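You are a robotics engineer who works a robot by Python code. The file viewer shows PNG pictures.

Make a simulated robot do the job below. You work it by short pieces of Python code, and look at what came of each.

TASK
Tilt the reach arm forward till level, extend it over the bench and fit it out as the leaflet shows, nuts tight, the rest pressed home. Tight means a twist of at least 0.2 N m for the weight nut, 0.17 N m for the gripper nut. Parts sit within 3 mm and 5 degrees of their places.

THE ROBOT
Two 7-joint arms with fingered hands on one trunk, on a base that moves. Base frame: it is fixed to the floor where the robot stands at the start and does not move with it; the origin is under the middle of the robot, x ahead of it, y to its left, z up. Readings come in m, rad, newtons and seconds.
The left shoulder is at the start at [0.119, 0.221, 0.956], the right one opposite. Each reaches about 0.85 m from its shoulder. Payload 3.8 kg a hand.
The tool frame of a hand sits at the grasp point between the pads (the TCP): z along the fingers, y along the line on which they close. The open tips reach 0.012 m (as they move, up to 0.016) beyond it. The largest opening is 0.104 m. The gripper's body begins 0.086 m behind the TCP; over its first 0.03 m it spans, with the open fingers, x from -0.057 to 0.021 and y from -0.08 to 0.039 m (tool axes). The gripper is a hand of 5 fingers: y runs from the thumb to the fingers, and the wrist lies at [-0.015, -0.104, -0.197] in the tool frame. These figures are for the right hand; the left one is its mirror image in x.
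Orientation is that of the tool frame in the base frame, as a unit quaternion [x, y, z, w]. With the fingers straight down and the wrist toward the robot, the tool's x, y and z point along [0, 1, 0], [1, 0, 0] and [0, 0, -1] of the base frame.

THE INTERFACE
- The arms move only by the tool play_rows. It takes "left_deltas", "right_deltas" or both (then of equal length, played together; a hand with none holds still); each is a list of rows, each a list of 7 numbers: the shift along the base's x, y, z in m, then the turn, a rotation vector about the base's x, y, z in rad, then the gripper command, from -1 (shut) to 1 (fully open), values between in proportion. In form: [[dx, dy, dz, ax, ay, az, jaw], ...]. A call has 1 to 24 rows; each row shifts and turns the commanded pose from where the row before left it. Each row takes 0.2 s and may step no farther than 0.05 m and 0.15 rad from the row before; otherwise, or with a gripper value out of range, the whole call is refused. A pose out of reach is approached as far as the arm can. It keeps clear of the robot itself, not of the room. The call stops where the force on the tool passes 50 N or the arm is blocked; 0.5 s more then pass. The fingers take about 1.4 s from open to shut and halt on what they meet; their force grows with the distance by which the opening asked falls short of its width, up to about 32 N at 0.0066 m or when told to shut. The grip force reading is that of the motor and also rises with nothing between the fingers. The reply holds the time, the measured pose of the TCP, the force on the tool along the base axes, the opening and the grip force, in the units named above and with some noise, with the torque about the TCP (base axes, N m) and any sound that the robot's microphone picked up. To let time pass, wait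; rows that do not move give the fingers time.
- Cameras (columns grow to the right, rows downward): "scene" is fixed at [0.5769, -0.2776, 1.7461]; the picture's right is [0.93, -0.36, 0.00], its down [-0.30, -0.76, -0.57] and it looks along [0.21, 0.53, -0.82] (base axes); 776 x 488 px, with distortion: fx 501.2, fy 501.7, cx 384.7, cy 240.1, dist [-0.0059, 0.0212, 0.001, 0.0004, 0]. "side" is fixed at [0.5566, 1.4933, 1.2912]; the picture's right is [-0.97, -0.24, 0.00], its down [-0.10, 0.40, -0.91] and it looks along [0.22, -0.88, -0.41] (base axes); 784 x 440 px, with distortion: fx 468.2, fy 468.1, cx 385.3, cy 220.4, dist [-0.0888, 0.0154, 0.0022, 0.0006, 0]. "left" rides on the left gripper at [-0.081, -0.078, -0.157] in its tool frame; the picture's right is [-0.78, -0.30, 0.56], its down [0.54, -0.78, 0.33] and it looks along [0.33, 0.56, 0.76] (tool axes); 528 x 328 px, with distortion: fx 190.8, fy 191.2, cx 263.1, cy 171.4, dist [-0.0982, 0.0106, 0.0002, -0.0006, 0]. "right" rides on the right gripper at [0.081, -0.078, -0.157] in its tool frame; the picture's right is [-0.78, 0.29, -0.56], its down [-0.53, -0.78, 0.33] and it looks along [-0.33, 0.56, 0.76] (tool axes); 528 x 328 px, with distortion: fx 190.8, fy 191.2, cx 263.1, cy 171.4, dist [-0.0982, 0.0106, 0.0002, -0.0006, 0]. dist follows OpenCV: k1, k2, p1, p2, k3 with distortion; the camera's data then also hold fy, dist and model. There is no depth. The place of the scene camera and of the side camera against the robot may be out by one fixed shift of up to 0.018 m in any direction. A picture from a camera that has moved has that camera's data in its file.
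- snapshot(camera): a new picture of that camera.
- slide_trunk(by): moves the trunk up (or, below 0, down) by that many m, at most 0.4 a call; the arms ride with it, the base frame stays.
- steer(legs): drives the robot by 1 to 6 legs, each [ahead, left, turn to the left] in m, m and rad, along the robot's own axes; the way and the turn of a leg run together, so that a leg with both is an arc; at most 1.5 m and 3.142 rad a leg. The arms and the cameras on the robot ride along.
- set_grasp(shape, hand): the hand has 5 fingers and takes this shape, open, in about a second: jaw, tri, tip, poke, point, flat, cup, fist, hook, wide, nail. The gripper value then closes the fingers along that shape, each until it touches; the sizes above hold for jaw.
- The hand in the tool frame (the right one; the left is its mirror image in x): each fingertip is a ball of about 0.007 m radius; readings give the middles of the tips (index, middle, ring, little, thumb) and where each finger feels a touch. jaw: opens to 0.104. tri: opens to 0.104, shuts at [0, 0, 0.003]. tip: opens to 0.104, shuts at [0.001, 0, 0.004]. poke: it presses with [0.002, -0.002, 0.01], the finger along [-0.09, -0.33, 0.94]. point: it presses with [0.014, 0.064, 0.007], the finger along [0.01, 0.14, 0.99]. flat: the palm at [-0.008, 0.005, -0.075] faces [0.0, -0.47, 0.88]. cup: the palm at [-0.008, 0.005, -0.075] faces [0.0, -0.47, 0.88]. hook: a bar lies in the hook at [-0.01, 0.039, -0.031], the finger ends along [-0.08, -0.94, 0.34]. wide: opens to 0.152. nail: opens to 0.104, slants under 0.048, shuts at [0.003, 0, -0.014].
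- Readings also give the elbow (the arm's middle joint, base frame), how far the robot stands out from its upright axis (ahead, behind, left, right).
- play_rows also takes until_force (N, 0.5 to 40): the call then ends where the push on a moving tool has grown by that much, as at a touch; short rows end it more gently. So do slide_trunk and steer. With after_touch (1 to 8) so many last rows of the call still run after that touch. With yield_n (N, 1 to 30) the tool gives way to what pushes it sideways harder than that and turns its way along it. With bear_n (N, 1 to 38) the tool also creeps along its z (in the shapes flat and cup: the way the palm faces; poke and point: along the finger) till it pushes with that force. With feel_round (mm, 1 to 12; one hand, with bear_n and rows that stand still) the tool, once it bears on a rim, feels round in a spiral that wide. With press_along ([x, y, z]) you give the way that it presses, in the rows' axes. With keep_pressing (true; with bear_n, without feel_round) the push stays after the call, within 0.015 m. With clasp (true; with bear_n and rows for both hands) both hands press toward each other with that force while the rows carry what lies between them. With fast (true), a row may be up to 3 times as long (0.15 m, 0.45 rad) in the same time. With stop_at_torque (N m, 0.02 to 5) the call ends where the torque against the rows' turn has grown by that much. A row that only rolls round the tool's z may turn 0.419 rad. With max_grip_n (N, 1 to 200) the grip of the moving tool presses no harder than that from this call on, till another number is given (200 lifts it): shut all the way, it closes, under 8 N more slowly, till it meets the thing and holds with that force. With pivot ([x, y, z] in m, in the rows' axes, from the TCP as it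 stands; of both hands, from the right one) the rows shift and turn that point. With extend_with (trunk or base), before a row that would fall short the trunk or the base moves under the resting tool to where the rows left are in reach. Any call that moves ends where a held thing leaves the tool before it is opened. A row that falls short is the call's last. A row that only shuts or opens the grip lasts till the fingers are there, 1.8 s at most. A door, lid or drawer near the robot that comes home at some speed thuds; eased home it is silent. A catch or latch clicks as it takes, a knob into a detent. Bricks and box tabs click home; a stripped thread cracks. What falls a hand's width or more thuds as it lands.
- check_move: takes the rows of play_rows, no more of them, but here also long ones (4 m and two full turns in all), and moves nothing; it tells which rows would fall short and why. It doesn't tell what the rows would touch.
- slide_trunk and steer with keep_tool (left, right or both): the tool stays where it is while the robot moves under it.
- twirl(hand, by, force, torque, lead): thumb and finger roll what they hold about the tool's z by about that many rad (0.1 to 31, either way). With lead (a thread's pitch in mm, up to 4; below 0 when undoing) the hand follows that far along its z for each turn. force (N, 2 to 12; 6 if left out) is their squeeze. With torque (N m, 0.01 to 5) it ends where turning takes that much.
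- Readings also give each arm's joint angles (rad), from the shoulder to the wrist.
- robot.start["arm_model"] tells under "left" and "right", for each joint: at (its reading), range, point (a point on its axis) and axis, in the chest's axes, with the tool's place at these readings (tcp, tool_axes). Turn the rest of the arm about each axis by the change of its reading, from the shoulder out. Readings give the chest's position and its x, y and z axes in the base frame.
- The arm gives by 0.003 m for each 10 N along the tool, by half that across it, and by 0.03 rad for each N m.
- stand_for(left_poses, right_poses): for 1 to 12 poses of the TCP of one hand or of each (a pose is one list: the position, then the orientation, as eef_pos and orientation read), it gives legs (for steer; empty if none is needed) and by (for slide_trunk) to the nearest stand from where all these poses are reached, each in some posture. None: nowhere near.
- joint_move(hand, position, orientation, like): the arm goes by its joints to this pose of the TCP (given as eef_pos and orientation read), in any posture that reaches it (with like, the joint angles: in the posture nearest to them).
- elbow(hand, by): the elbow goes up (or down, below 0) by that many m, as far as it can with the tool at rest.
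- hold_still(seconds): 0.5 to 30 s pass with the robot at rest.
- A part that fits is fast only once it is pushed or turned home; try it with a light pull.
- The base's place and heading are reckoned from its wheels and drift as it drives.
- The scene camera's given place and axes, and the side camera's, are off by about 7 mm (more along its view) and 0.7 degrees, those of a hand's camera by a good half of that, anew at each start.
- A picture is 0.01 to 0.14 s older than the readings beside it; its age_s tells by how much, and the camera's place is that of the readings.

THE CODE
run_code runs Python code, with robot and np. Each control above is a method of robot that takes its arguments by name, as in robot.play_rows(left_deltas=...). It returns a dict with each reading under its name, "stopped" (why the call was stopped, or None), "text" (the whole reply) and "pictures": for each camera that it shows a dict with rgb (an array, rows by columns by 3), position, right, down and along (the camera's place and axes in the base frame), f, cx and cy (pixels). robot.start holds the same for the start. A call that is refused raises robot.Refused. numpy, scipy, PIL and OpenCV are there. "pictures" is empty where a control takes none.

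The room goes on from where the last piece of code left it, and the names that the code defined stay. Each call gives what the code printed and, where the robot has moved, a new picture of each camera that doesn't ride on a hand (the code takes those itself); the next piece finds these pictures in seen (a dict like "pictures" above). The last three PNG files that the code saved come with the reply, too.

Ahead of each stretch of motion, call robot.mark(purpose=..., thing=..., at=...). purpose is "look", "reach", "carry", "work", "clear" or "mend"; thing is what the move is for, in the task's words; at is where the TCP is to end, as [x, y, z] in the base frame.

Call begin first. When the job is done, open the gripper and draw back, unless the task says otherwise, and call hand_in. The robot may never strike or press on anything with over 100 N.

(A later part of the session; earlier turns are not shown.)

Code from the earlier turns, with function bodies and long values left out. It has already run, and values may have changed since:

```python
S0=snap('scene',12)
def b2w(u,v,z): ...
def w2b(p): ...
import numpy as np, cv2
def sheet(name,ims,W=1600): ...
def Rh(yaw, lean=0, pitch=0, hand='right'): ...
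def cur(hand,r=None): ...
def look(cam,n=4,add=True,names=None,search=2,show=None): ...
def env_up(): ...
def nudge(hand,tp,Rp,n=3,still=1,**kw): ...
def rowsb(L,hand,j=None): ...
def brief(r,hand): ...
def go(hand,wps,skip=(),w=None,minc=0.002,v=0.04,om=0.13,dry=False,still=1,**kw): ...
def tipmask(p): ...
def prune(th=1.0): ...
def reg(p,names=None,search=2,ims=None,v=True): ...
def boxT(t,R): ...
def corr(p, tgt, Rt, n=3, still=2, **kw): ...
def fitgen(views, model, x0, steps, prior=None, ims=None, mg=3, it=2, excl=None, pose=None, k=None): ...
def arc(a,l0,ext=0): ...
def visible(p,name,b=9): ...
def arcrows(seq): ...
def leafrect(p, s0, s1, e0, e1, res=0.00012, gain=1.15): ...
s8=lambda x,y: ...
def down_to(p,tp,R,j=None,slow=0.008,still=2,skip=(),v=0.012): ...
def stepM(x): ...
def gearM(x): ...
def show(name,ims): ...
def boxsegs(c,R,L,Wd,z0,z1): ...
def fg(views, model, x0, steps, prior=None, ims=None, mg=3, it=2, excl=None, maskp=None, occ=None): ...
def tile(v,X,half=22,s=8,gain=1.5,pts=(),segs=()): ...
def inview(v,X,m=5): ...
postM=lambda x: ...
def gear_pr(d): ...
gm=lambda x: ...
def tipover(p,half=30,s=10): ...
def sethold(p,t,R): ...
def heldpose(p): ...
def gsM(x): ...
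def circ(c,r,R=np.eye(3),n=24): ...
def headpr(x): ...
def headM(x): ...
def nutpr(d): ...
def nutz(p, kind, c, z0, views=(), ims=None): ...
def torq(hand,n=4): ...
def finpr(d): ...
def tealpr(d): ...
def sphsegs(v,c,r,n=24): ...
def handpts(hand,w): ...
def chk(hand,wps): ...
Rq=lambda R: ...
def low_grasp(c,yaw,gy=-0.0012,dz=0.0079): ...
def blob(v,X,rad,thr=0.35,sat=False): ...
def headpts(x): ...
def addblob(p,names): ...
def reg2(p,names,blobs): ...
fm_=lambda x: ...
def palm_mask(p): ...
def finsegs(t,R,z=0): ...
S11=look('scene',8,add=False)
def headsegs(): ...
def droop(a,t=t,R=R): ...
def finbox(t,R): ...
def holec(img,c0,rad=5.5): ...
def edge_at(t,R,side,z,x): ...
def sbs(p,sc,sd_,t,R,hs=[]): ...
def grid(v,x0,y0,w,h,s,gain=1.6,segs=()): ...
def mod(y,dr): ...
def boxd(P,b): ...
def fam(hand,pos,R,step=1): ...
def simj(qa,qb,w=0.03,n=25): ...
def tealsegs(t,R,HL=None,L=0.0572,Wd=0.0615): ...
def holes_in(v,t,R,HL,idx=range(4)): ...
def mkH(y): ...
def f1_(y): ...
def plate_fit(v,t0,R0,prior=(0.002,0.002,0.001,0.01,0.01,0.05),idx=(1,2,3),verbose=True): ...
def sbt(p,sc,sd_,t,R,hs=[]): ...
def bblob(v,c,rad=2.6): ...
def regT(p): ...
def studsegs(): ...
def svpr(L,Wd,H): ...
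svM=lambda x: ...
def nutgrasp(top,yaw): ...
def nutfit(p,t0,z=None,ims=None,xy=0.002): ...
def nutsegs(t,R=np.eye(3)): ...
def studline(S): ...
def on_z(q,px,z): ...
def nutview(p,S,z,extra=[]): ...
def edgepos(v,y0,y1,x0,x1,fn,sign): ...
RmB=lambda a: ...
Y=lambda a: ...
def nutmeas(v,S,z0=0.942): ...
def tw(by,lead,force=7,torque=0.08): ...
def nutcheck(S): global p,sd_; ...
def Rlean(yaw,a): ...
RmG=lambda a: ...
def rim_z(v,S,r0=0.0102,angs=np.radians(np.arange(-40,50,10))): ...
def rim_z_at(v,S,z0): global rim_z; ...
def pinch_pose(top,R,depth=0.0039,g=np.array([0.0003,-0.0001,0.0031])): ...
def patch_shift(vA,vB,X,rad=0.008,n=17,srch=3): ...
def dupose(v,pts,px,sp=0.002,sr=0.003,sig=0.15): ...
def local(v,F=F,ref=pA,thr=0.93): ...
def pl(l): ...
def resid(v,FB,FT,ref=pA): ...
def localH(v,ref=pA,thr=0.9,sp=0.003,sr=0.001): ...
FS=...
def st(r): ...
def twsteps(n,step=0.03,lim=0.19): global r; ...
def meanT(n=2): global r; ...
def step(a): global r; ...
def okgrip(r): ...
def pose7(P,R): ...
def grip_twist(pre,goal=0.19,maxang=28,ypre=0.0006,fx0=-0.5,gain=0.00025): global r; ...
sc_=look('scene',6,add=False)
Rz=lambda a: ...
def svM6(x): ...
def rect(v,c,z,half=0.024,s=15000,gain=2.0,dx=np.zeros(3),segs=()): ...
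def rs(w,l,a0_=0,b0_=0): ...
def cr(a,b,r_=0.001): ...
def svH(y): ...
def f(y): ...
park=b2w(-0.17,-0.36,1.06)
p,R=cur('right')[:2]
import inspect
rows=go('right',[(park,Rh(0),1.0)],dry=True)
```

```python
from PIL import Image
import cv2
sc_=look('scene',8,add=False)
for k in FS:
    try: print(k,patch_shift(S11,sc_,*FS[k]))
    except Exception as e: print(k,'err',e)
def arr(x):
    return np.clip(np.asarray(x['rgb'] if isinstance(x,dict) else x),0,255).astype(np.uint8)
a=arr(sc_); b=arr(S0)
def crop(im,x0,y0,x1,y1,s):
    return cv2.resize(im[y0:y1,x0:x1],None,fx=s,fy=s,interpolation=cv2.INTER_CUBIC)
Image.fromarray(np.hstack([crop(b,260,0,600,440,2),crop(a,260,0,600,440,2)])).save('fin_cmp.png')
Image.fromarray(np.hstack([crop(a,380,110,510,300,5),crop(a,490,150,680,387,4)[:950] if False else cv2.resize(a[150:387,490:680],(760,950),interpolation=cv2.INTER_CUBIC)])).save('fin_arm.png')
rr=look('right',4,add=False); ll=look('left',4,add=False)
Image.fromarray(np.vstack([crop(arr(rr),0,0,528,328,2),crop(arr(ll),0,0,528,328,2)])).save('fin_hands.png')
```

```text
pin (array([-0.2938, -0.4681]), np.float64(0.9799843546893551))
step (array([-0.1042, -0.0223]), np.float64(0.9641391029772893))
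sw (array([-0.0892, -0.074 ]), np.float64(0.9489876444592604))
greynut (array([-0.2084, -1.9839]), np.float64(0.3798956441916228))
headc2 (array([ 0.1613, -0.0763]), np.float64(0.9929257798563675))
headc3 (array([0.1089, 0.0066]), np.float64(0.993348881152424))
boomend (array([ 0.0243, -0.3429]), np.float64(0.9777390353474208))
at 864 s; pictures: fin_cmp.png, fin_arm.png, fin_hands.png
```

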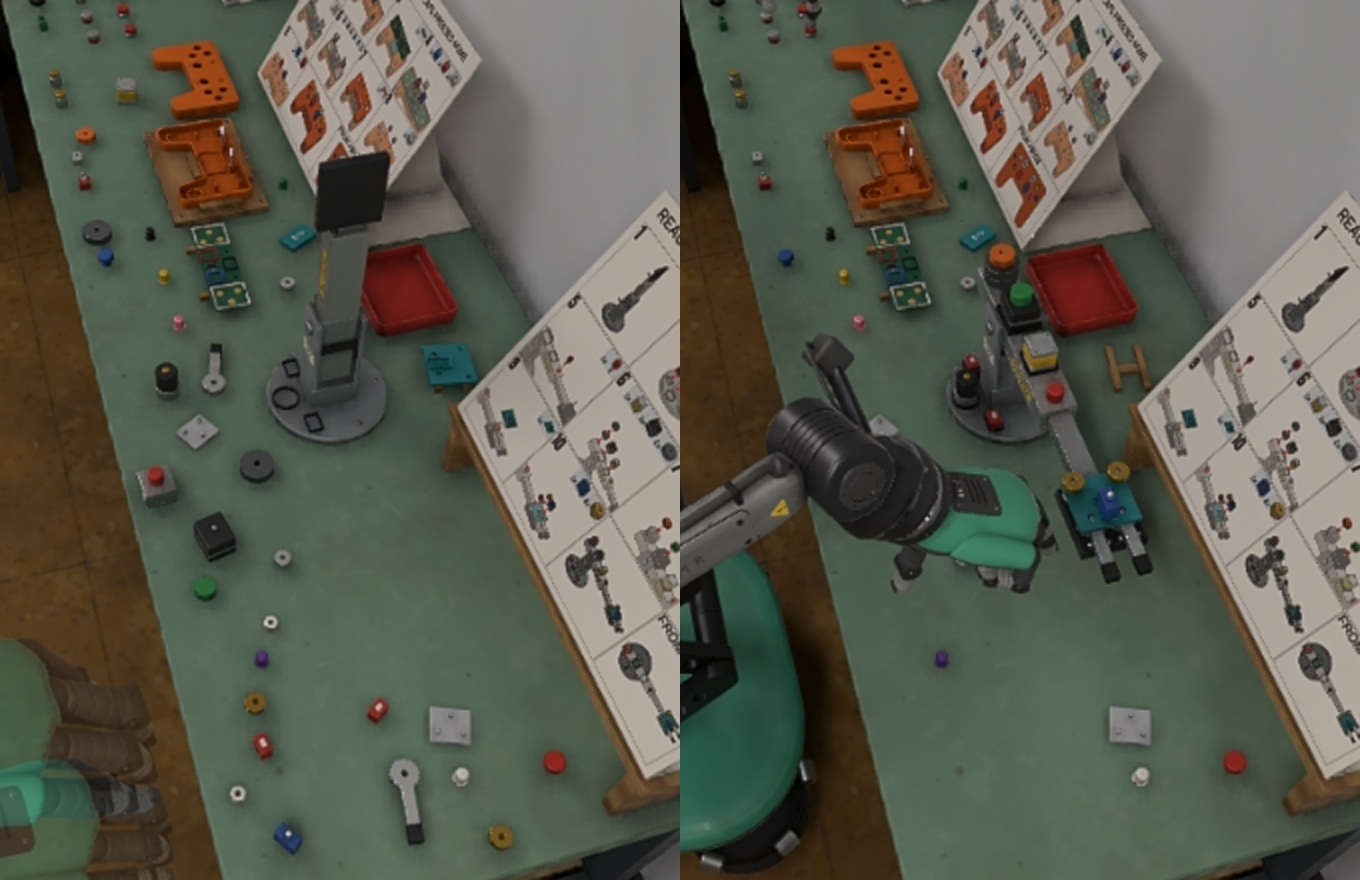

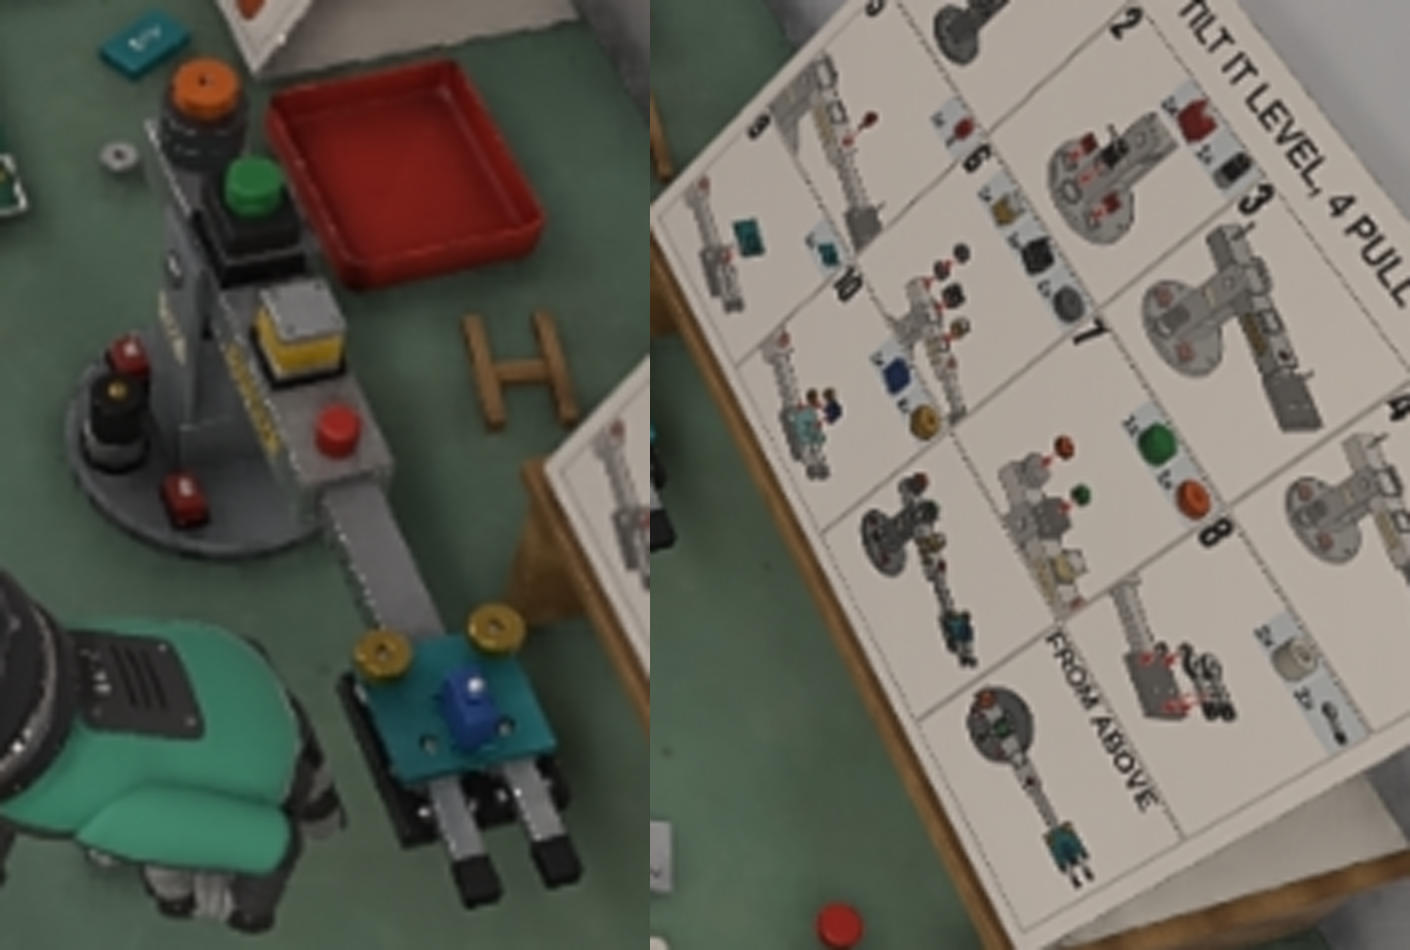

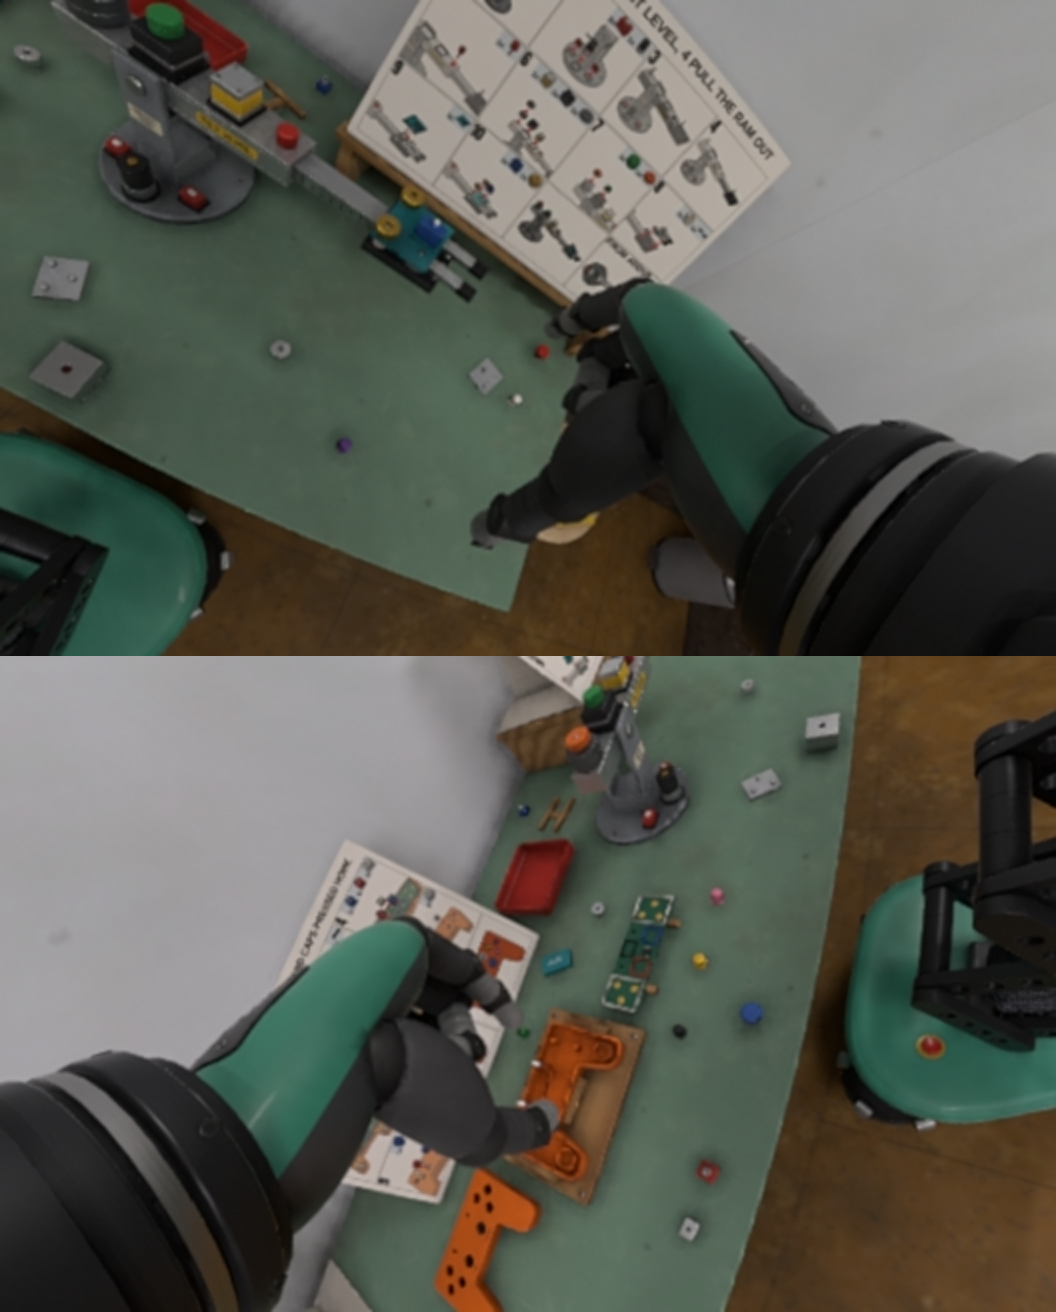

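Request:
hand_in()

```text
Handed in.
```

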